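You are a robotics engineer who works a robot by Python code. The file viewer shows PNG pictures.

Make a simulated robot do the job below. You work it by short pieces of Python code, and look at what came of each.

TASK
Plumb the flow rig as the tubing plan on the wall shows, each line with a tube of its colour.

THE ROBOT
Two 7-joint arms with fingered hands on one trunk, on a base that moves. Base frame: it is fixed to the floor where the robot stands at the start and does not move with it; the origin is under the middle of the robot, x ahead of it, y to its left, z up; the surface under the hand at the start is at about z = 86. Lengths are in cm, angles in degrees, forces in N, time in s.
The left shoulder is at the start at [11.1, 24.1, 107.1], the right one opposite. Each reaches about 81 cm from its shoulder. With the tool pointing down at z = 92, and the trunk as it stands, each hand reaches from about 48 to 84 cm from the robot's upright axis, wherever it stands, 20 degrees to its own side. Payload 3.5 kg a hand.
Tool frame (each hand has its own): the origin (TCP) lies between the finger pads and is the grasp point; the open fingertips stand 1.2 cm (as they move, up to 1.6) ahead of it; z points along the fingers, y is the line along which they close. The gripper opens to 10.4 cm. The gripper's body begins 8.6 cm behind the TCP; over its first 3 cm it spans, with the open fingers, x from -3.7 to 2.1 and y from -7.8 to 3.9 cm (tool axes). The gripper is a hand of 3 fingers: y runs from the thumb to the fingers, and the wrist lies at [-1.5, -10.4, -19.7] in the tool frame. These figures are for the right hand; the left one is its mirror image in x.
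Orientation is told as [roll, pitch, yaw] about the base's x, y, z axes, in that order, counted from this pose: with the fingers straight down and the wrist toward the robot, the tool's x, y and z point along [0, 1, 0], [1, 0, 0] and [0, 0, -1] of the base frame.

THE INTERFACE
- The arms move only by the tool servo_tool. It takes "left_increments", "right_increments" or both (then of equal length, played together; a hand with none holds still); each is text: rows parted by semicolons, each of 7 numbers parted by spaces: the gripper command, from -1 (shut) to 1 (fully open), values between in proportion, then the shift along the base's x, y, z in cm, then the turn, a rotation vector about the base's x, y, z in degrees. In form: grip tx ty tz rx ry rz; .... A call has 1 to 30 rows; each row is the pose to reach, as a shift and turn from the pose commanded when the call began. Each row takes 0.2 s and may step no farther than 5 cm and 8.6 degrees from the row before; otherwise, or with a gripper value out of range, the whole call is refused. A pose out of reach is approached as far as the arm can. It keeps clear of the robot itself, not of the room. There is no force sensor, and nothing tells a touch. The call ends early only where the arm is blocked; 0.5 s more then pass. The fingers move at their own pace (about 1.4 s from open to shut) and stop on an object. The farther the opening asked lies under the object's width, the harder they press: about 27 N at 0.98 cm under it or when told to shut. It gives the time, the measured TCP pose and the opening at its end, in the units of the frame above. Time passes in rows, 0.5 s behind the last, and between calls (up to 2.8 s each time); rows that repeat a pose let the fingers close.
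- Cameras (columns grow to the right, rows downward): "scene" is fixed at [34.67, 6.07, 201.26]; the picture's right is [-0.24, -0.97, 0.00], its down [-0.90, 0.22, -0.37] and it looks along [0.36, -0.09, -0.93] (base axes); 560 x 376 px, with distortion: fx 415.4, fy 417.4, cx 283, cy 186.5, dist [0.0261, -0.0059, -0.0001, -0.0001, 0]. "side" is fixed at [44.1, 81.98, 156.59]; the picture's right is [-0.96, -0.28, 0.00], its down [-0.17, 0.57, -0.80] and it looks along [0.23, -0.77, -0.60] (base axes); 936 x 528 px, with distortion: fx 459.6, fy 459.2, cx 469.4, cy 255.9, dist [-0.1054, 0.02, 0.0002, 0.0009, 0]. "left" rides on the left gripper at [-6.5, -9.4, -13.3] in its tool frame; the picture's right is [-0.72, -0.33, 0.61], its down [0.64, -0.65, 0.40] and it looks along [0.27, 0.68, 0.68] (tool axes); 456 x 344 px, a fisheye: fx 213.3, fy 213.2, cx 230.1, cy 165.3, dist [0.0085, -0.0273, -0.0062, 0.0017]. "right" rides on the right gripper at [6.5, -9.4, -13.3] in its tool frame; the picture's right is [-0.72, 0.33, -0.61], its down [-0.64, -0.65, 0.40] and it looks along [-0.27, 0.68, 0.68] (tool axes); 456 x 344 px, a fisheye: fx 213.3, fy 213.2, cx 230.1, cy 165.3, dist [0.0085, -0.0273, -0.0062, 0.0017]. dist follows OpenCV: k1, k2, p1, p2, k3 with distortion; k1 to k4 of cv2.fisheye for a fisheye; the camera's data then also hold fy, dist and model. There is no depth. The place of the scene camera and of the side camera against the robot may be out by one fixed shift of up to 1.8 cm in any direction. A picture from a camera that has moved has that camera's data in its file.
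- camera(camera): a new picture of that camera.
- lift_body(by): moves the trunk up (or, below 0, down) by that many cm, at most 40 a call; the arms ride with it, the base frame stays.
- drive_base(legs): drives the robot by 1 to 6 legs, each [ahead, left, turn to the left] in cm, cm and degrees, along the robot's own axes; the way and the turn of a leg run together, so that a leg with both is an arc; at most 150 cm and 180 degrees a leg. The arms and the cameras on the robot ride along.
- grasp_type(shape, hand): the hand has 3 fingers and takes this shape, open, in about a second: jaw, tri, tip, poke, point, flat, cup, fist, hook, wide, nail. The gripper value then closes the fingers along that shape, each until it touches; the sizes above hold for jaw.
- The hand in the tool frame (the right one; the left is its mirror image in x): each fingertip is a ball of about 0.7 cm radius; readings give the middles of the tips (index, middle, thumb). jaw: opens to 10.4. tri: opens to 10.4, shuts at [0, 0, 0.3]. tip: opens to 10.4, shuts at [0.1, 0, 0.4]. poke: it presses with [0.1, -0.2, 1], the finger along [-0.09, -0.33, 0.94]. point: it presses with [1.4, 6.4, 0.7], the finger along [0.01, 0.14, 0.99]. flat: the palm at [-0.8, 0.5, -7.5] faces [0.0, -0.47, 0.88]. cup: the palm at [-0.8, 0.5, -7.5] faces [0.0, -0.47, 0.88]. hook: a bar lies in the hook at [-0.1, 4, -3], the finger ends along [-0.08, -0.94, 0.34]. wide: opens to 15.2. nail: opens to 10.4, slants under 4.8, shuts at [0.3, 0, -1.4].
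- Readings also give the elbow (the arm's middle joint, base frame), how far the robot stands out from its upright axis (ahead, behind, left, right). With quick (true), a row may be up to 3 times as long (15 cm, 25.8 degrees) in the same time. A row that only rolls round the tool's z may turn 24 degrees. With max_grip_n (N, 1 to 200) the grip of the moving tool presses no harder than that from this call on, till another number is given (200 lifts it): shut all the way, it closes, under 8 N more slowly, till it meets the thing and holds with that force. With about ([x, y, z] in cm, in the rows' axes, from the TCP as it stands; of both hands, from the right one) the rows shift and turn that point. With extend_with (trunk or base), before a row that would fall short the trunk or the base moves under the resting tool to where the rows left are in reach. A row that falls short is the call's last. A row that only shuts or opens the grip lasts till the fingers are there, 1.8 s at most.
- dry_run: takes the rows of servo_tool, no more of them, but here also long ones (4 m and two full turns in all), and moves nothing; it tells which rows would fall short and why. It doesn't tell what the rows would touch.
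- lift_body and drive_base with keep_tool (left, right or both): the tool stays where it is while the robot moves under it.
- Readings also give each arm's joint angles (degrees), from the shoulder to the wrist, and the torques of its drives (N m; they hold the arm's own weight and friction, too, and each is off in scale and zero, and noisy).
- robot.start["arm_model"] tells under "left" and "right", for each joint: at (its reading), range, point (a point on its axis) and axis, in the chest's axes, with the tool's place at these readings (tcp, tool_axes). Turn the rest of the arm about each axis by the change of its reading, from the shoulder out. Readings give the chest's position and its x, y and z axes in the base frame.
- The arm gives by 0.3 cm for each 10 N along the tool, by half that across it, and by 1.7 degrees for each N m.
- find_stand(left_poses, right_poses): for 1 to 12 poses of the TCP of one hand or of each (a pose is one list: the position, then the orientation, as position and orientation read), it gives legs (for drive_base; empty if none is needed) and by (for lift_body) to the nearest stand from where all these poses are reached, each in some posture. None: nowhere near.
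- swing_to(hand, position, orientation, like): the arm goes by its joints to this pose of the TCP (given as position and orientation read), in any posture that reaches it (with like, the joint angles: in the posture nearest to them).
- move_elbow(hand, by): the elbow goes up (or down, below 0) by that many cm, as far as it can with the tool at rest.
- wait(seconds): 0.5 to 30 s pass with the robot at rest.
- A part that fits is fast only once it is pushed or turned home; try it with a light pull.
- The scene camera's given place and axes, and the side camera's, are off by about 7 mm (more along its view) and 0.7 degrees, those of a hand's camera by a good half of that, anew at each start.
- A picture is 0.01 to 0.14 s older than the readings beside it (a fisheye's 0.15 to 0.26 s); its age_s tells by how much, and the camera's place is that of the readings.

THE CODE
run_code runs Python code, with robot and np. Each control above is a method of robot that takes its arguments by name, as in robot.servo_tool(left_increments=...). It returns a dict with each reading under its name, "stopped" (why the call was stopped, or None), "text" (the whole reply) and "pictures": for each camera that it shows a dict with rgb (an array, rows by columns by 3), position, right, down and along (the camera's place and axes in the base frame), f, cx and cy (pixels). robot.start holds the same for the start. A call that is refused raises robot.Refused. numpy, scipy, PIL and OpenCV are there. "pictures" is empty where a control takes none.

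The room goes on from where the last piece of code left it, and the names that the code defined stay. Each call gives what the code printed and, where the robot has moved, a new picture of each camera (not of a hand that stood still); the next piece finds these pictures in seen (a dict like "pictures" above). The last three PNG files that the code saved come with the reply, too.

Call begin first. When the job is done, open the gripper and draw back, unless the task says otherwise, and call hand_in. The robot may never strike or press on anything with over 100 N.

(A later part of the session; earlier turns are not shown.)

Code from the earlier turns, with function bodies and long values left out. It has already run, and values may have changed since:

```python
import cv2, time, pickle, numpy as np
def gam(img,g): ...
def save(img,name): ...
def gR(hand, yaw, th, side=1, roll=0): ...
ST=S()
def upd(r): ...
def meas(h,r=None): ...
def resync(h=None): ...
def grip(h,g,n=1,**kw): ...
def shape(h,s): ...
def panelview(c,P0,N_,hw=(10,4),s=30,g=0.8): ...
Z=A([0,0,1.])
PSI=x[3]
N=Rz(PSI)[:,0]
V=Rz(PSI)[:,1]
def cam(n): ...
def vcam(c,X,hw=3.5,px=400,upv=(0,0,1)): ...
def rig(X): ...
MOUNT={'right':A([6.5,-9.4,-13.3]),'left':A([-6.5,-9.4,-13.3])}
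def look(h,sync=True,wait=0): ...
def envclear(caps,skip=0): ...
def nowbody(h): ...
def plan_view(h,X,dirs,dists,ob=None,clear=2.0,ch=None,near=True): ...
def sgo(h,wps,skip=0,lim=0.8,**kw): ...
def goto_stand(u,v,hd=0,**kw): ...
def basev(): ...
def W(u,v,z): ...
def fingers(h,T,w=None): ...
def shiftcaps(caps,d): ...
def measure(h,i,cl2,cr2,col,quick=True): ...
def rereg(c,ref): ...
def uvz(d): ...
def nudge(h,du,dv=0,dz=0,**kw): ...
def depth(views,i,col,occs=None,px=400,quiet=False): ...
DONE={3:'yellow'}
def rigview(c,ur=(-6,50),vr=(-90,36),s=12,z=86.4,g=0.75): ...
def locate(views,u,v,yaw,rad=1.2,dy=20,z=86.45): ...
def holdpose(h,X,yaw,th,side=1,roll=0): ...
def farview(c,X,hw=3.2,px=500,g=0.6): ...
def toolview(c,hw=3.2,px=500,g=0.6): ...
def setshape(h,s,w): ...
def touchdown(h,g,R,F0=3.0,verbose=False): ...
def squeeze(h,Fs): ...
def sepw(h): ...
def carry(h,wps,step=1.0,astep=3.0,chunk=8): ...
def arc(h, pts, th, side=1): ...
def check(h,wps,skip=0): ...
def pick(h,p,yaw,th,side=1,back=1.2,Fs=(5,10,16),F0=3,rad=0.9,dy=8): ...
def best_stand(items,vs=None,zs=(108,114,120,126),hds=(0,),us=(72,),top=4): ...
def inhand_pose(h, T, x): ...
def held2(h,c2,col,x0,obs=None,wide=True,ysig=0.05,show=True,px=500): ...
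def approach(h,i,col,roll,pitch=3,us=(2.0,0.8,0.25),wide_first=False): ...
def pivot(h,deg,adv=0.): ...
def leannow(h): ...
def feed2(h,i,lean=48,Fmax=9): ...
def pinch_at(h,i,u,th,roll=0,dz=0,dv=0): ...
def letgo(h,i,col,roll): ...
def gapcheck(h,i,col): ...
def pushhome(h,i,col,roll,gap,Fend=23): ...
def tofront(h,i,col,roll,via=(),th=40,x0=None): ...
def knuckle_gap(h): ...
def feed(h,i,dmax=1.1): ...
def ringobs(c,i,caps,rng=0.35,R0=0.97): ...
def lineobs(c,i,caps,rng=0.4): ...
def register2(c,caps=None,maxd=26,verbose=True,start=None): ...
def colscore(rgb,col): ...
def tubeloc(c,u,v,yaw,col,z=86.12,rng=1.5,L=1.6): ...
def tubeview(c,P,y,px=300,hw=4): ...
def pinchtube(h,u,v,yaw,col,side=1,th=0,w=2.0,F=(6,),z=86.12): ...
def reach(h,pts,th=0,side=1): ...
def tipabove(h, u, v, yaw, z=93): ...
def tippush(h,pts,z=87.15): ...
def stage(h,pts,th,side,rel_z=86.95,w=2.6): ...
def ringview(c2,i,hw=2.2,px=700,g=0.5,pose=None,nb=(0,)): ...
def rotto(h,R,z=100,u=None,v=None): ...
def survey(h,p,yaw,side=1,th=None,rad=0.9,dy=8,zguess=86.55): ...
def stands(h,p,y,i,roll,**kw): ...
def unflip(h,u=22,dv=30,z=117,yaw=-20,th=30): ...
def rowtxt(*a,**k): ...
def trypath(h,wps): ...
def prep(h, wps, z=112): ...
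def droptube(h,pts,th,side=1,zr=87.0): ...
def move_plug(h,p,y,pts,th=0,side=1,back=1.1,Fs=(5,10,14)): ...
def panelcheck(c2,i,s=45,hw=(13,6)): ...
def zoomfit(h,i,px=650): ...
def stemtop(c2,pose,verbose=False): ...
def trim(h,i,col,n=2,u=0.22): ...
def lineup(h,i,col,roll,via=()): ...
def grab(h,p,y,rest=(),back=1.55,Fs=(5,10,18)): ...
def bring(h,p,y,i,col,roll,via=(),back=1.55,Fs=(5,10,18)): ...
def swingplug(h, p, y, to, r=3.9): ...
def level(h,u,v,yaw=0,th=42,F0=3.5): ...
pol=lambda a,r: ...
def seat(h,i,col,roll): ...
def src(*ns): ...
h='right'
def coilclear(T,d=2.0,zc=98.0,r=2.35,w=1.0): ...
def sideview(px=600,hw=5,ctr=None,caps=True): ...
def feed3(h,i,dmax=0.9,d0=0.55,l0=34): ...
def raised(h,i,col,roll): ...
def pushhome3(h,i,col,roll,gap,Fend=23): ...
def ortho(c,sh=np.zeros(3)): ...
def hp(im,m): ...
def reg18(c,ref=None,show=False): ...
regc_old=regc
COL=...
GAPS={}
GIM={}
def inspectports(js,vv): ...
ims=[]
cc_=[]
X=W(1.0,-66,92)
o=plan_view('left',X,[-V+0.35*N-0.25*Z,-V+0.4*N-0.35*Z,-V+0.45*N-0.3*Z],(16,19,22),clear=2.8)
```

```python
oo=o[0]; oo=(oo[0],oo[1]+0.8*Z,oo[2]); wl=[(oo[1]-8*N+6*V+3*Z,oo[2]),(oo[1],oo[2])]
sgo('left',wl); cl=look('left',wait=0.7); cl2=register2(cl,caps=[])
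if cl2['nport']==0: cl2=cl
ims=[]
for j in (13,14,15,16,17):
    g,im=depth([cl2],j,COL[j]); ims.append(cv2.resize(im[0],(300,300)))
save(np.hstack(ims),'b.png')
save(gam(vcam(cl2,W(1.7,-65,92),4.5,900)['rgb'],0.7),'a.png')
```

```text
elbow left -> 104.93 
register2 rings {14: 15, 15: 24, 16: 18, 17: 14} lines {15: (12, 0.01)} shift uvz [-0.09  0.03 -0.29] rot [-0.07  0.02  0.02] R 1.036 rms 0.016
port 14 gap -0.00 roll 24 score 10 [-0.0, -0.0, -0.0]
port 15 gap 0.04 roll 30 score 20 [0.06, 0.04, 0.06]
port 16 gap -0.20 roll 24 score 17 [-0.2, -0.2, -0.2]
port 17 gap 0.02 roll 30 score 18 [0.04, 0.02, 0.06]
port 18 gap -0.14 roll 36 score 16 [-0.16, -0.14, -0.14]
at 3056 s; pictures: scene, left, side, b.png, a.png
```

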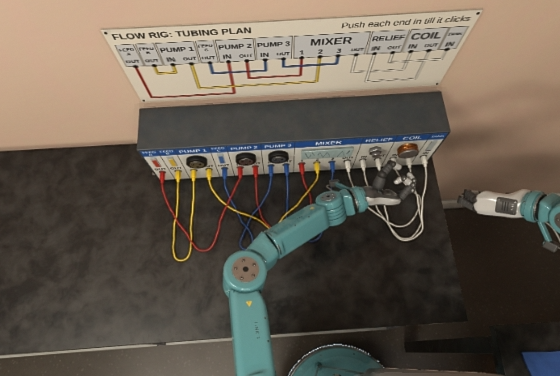

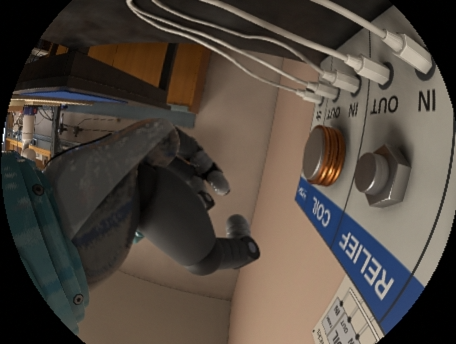

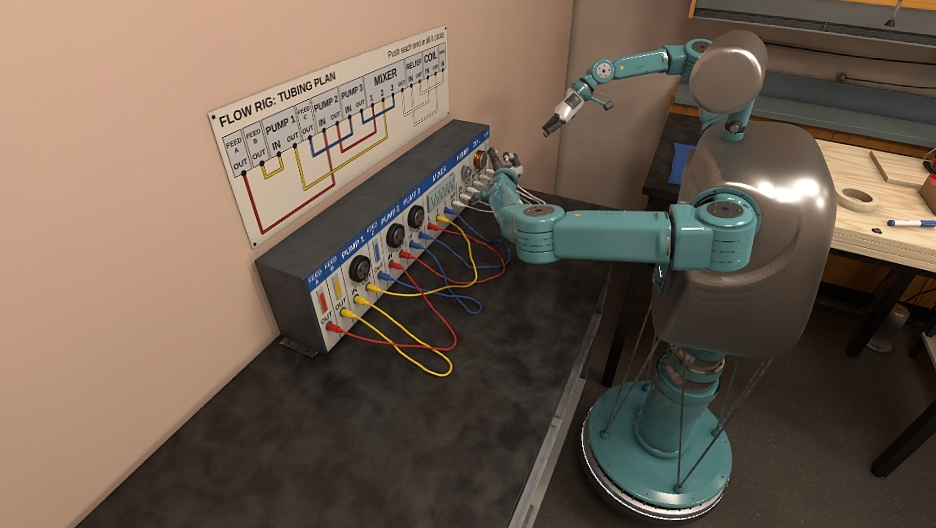

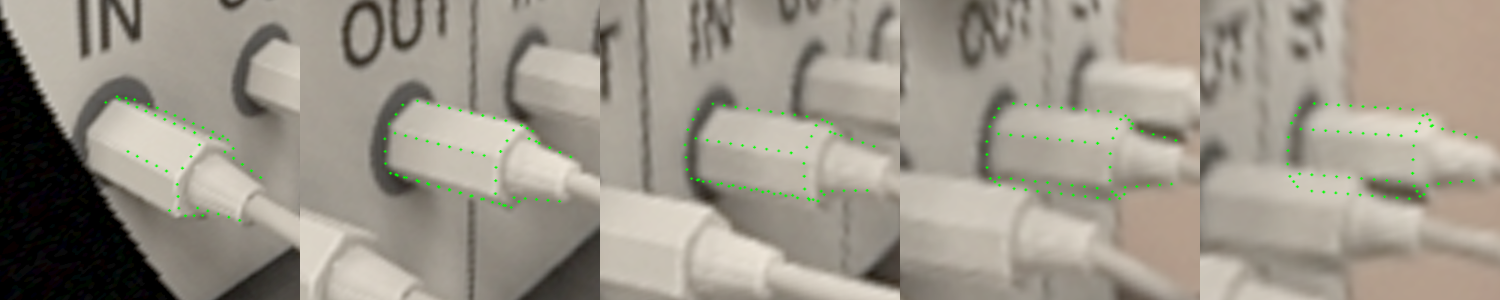

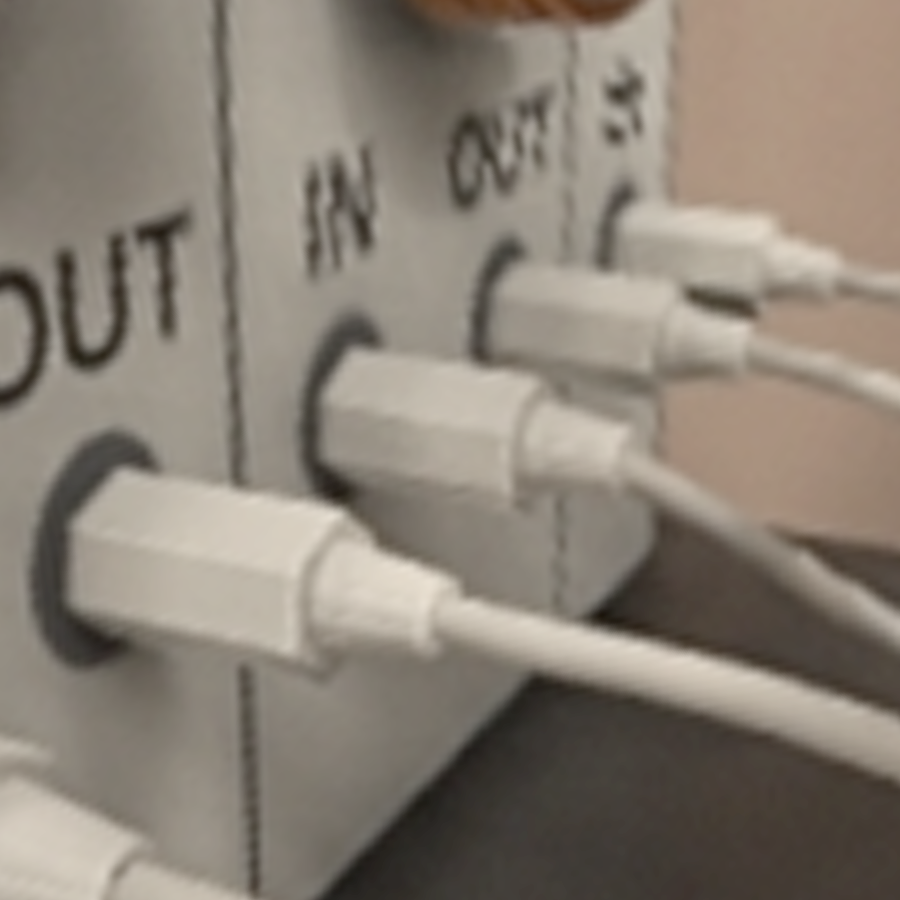

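```python
sgo('left',[(oo[1]-1.5*N+1.0*Z,oo[2])])
SIDE={}; big=[]; v0=basev()
for k in range(1,6):
    goto_stand(71.6,v0+13.2*k); resync('left'); resync(h)
    cl=look('left',wait=0.7); cl2=register2(cl,caps=[],verbose=False)
    if cl2['nport']==0: cl2=cl
    js=[j for j in (14-3*k,15-3*k,16-3*k) if j>=0]
    for j in js:
        g,im=depth([cl2],j,COL[j]); SIDE[j]=cv2.resize(im[0],(240,240))
    big.append(gam(vcam(cl2,W(1.7,-4.4*(js[0]+js[-1])/2+0.5,92),4.5,480)['rgb'],0.7))
    print('  env clear',round(envclear(nowbody('left')),1))
    if envclear(nowbody('left'))<2.5: break
big=big+[big[0]*0]*(6-len(big))
save(np.vstack([np.hstack(big[:3]),np.hstack(big[3:6])]),'a.png')
L=[SIDE.get(j,np.zeros((240,240,3),np.uint8)) for j in range(14)]
save(np.vstack([np.hstack(L[:7]),np.hstack(L[7:])]),'b.png')
```

```text
drive None [ 8.94 -9.58 -9.4 ] -> [10.86, 3.11, -9.8]
stand [ 71.58 -39.1 ] -0.20793612015113005
port 12 gap 0.02 roll 24 score 25 [0.04, 0.06, 0.02]
port 13 gap 0.14 roll 18 score 21 [0.14, 0.1, 0.14]
port 14 gap -0.20 roll 12 score 19 [-0.2, -0.18, 0.02]
  env clear 5.3
drive None [10.87  3.16 -9.8 ] -> [13.07, 16.77, -9.6]
stand [ 71.67 -25.26] -0.00793612015112899
port 9 gap 0.10 roll 36 score 29 [0.1, 0.08, 0.02]
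port 10 gap -0.04 roll 18 score 27 [-0.04, -0.04, -0.06]
port 11 gap 0.08 roll 12 score 29 [0.08, 0.08, 0.08]
  env clear 5.3
drive None [13.07 16.81 -9.6 ] -> [15.13, 29.36, -9.7]
stand [ 71.74 -12.51] -0.10793612015112863
port 6 gap 0.04 roll 24 score 22 [0.02, -0.0, -0.02]
port 7 gap 0.06 roll 18 score 30 [0.08, 0.04, 0.06]
port 8 gap -0.02 roll 24 score 24 [-0.04, -0.08, -0.06]
  env clear 5.2
drive None [15.14 29.41 -9.7 ] -> [17.45, 42.48, -9.9]
stand [71.64  0.82] -0.3079361201511297
port 3 gap -0.00 roll 54 score 24 [-0.0, -0.0, -0.0]
port 4 gap 0.08 roll 18 score 31 [0.06, 0.06, 0.08]
port 5 gap -0.02 roll 12 score 32 [-0.04, -0.0, -0.02]
  env clear 5.1
drive None [ 17.46  42.53 -10.  ] -> [19.88, 55.6, -9.5]
stand [71.43 14.16] 0.09206387984887066
port 1 gap 0.02 roll 0 score 31 [-0.02, -0.0, -0.02]
port 2 gap 0.08 roll 6 score 25 [0.08, 0.06, 0.06]
  env clear 5.2
at 3068 s; pictures: scene, right, left, side, a.png, b.png
```

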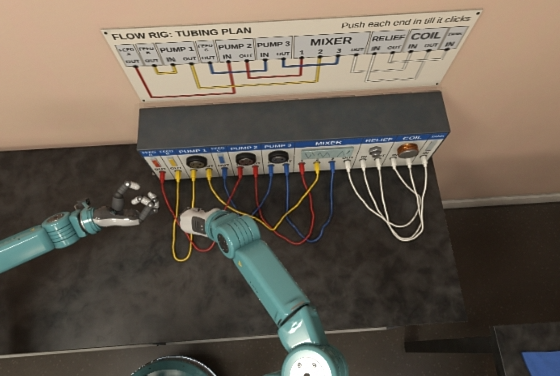

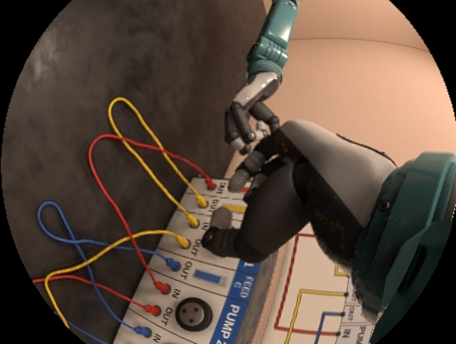

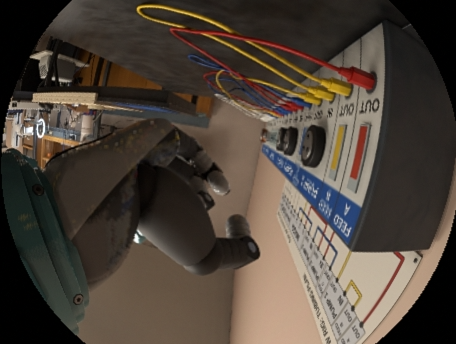

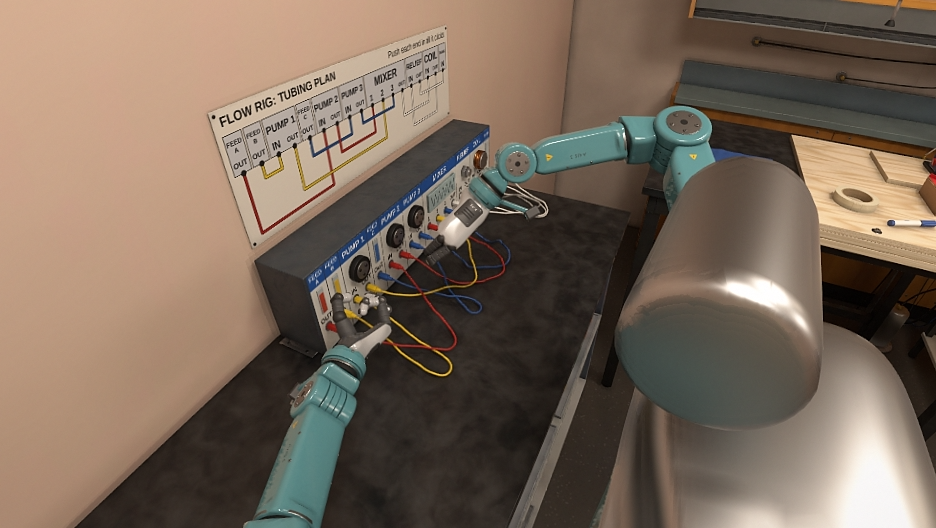

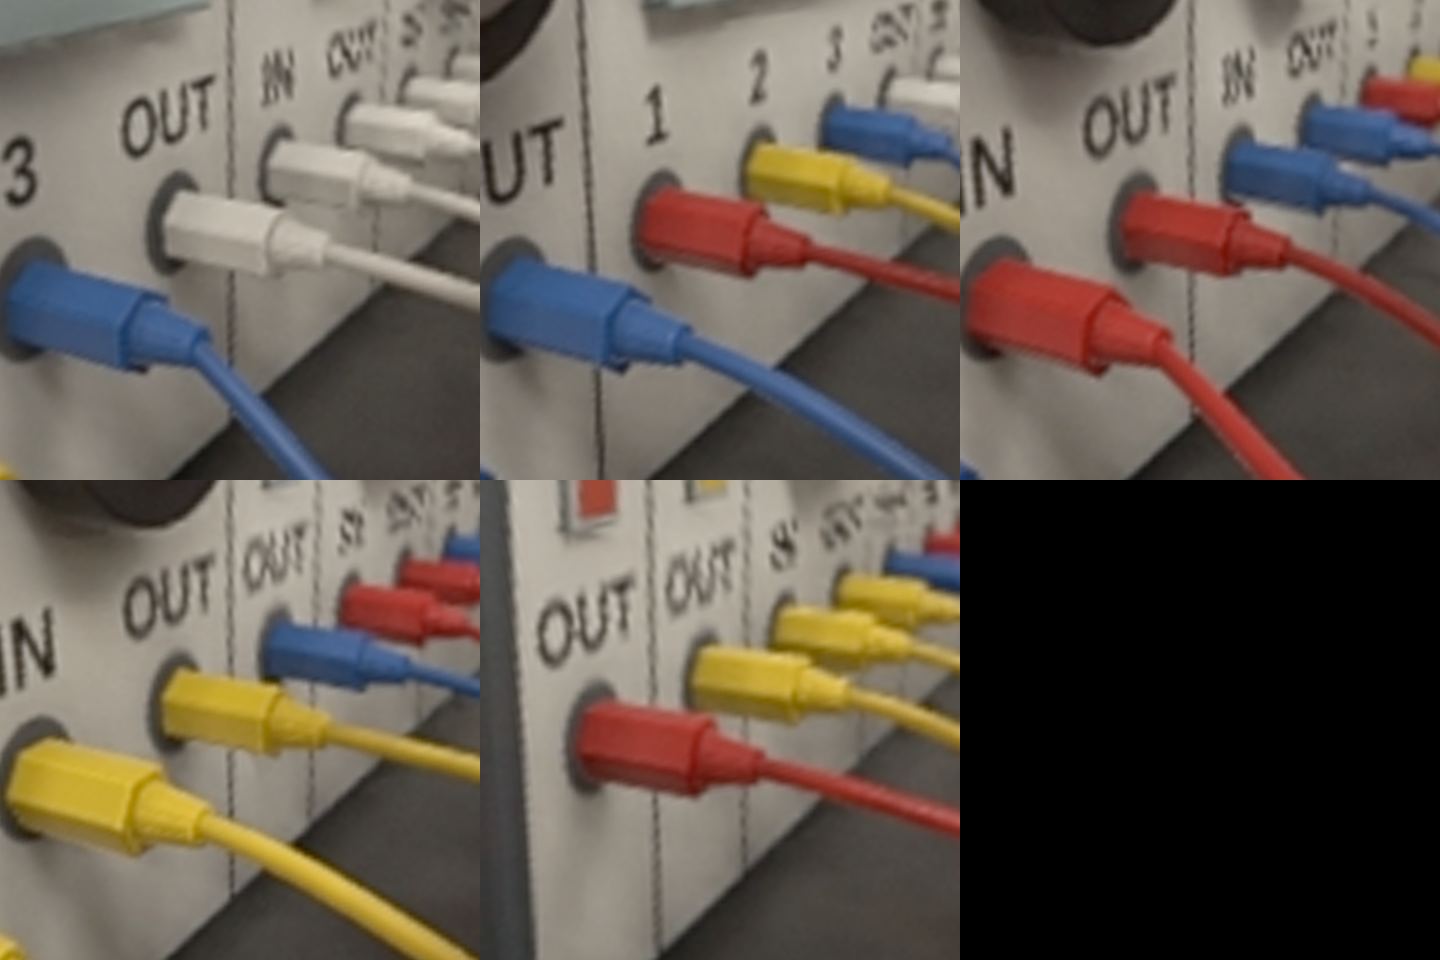

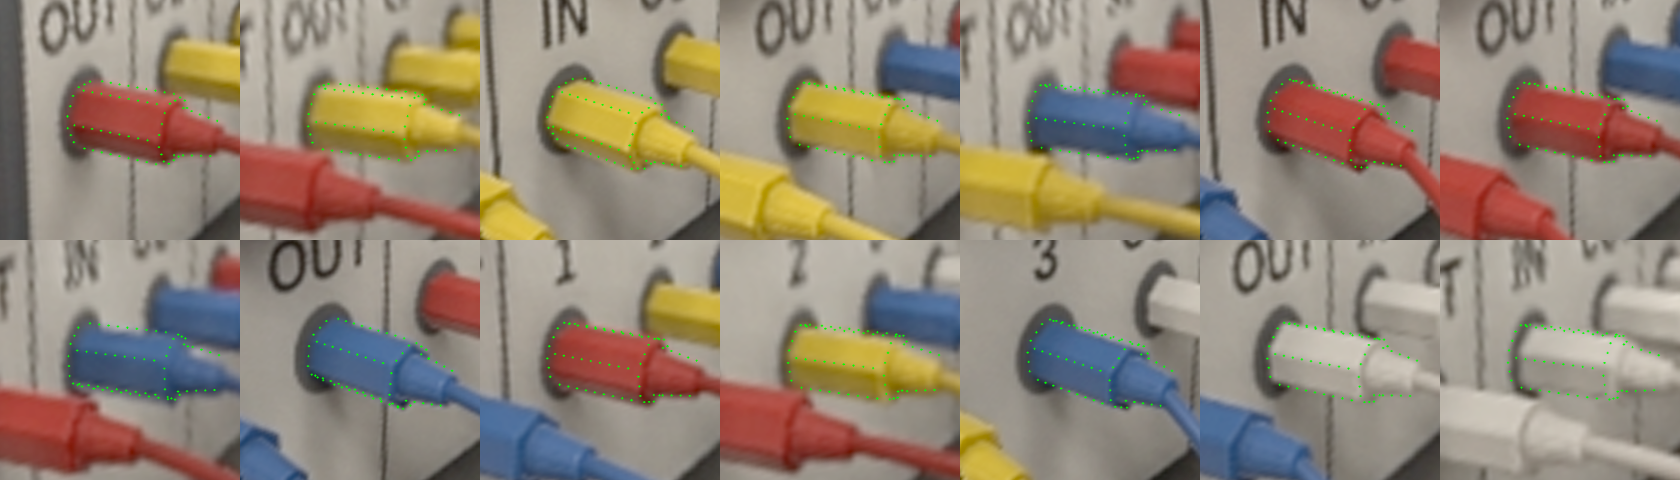

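```python
p_,R_=ST.cmd['left']; sgo('left',[(p_-8*N+6*V+5*Z,R_),(W(24,basev()+24,112),gR('left',PSI,40))])
sgo(h,[(W(20,basev()-26,110),gR(h,PSI-15,25))])
goto_stand(78,-38); resync(h); resync('left')
c=look(h,wait=0.6); cl=look('left'); cs=cam('scene'); cd=cam('side')
Pp=W(-12.8,-37.4,126)
save(np.vstack([panelview(cc,Pp,N,(46,17),14,0.8) for cc in (cs,cd)]),'a.png')
save(rigview(cs,(-6,34),(-82,8),14,z=87.5),'b.png')
save(rigview(c,(-4,32),(-82,-42),20,z=87.5),'c.png')
```

```text
drive None [19.89 55.64 -9.5 ] -> [4.96, 5.97, -8.6]
stand [ 77.87 -37.26] 0.992063879848871
at 3078 s; pictures: scene, right, left, side, a.png, b.png, c.png
```

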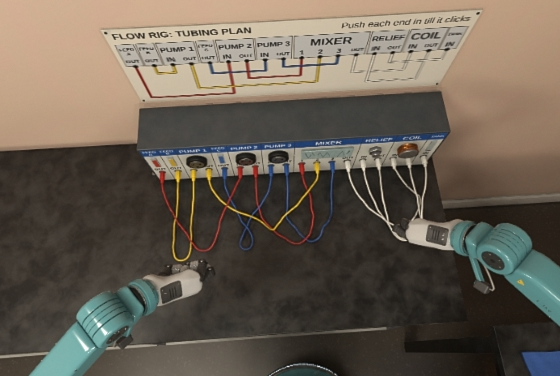

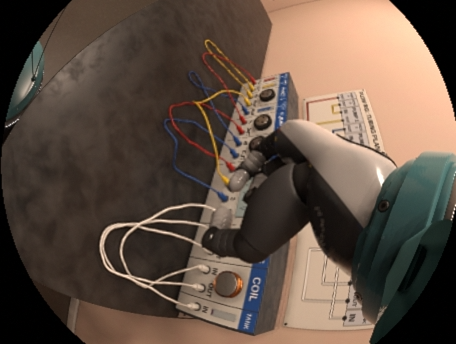

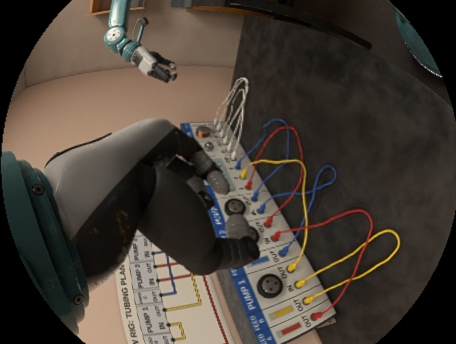

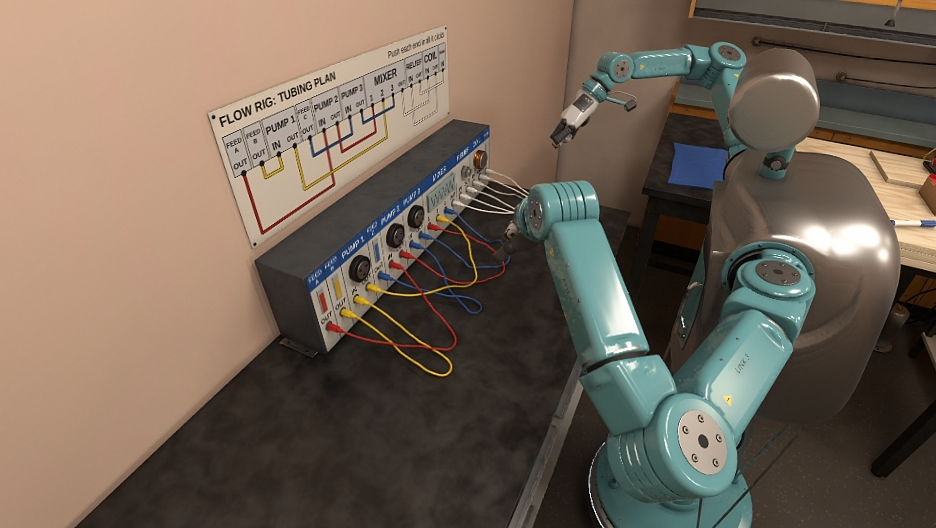

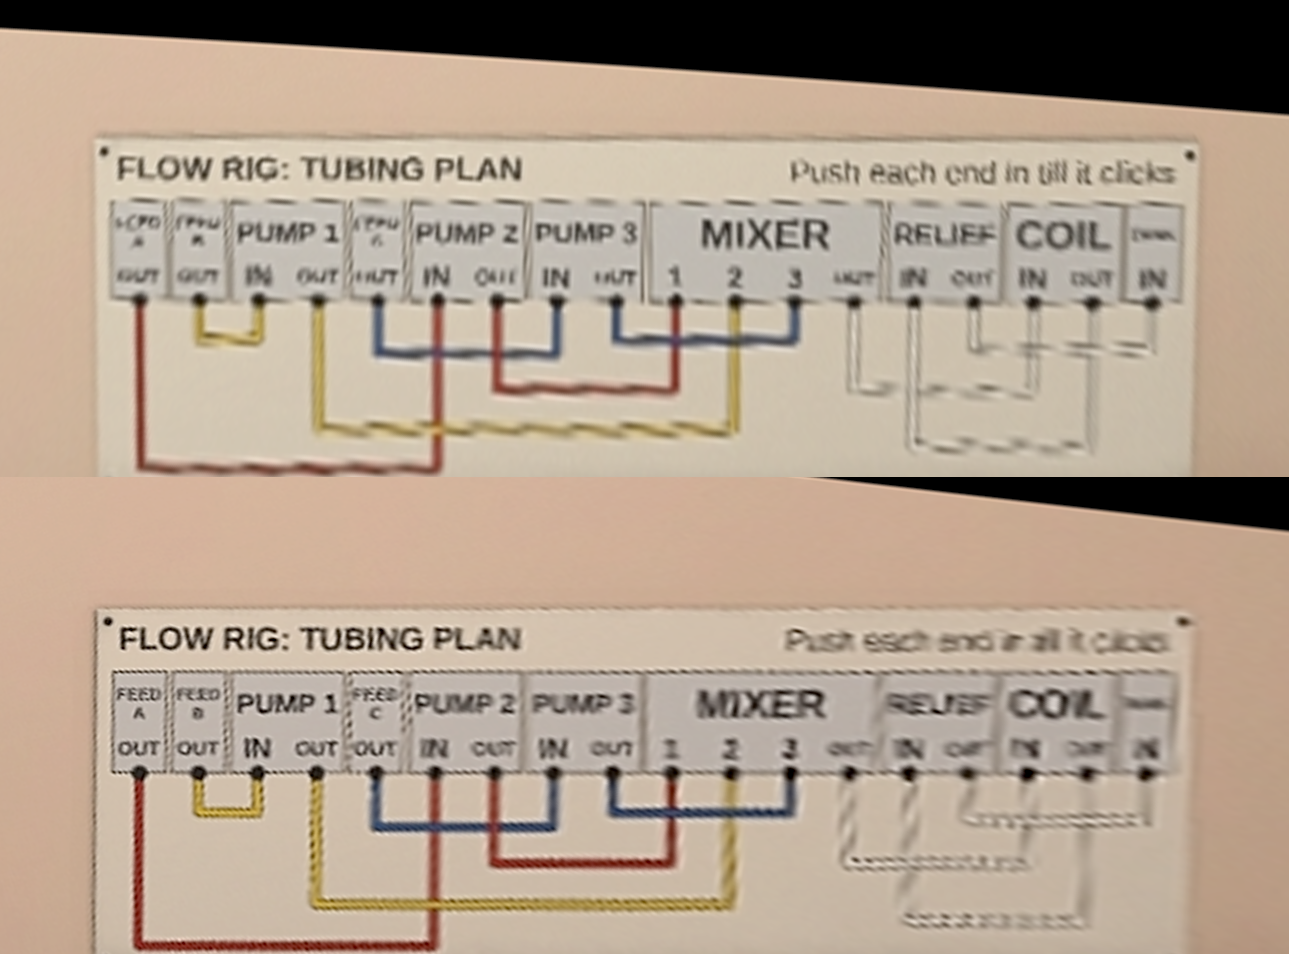

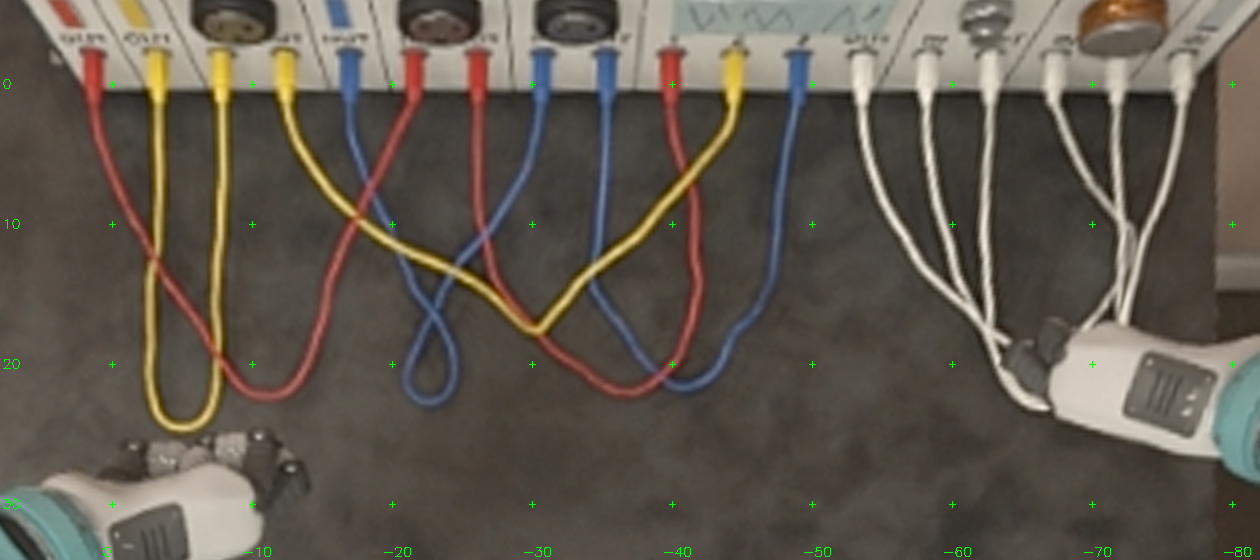

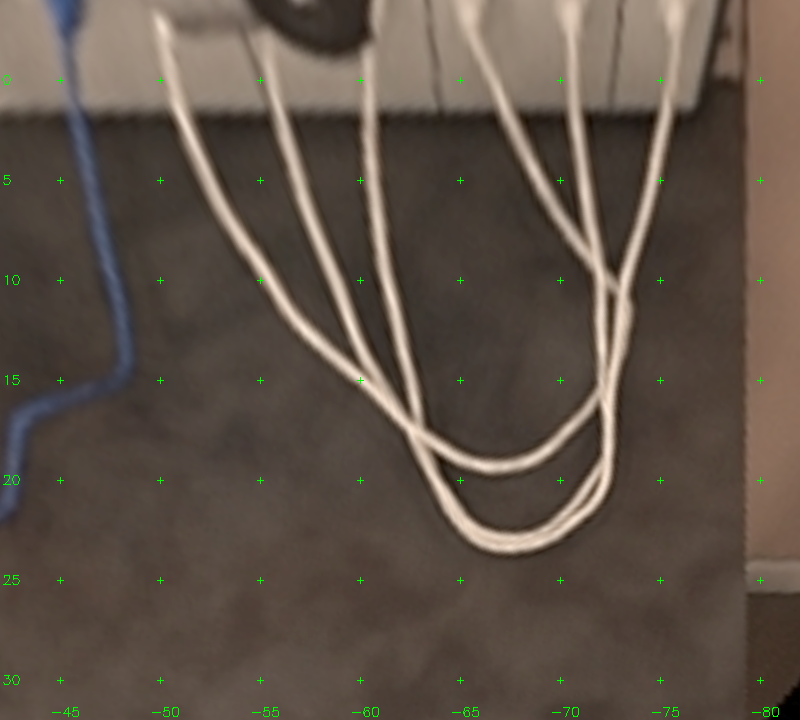

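```python
goto_stand(92,-38); resync(h); resync('left')
for hh in ('left','right'):
    shape(hh,'jaw'); resync(hh); grip(hh,1,2,max_grip_n=200)
upd(robot.wait(seconds=3))
print(ST.r['left_width'],ST.r['right_width'],rig(meas('left')[0]),rig(meas('right')[0]))
save(rigview(cam('scene'),(-6,34),(-82,8),14,z=87.5),'b.png')
```

```text
drive None [ 4.95  5.95 -8.6 ] -> [-8.95, 7.84, -9.3]
stand [ 91.9  -37.74] 0.29206387984886995
9.84 10.36 [ 44.55 -13.65 111.8 ] [ 40.25 -63.56 109.96]
at 3086 s; pictures: scene, right, left, side, b.png
```

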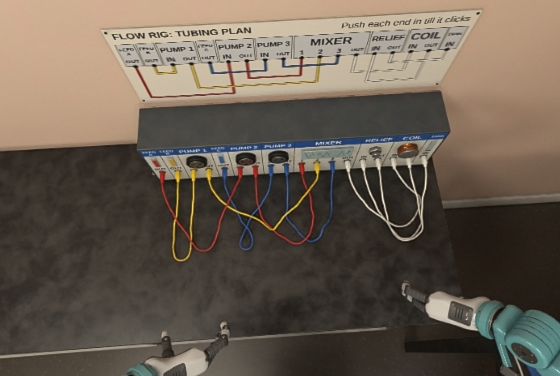

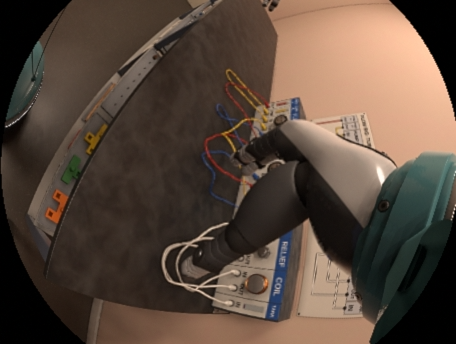

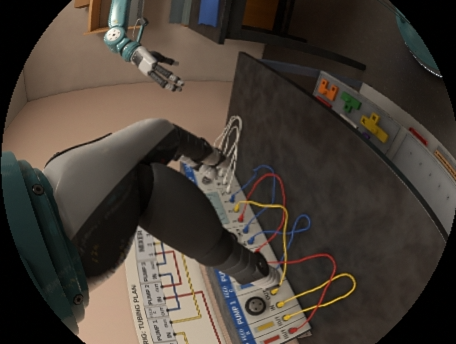

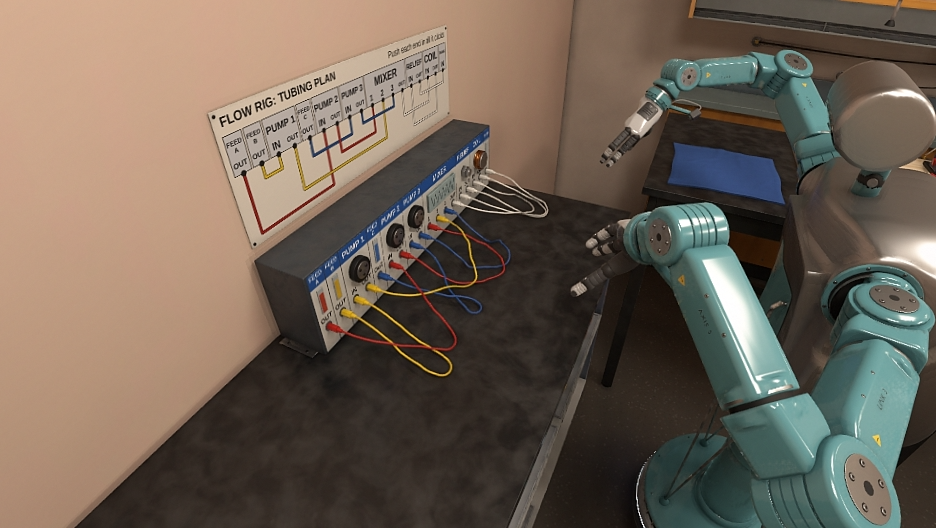

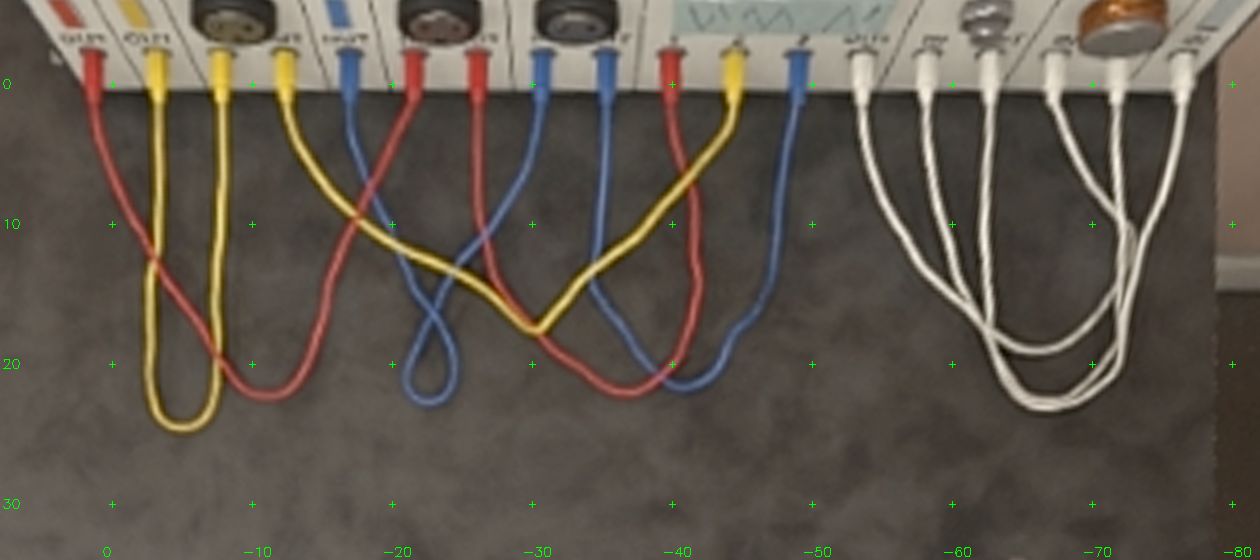

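```python
s0=robot.start['pictures']; cs=cam('scene'); cd=cam('side')
save(np.vstack([s0['side']['rgb'],cd['rgb']]),'a.png'); save(np.hstack([s0['scene']['rgb'],cs['rgb']]),'b.png')
```

```text
at 3086 s; pictures: a.png, b.png
```

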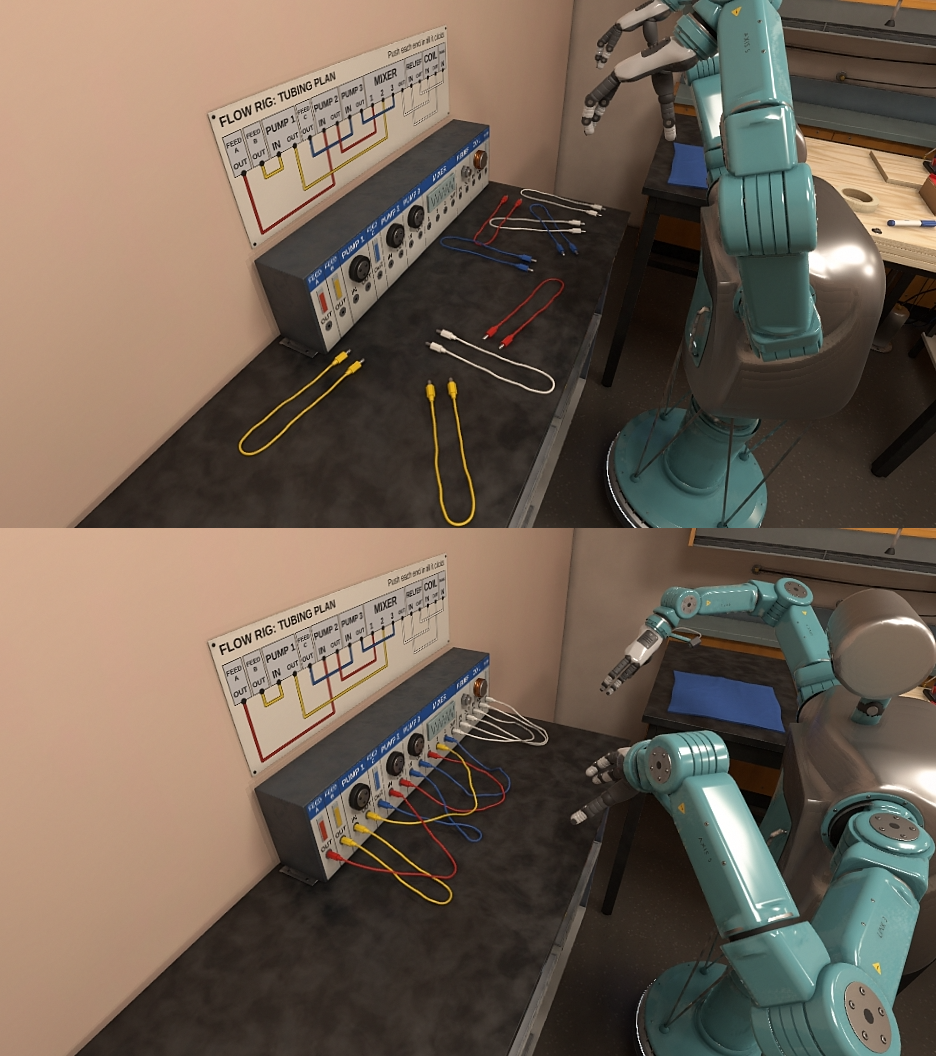

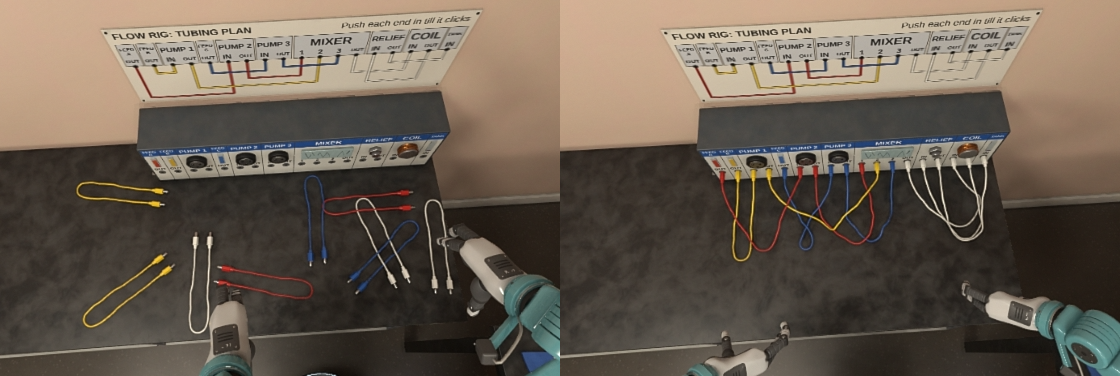

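Request:
hand_in()

```text
Handed in.
```

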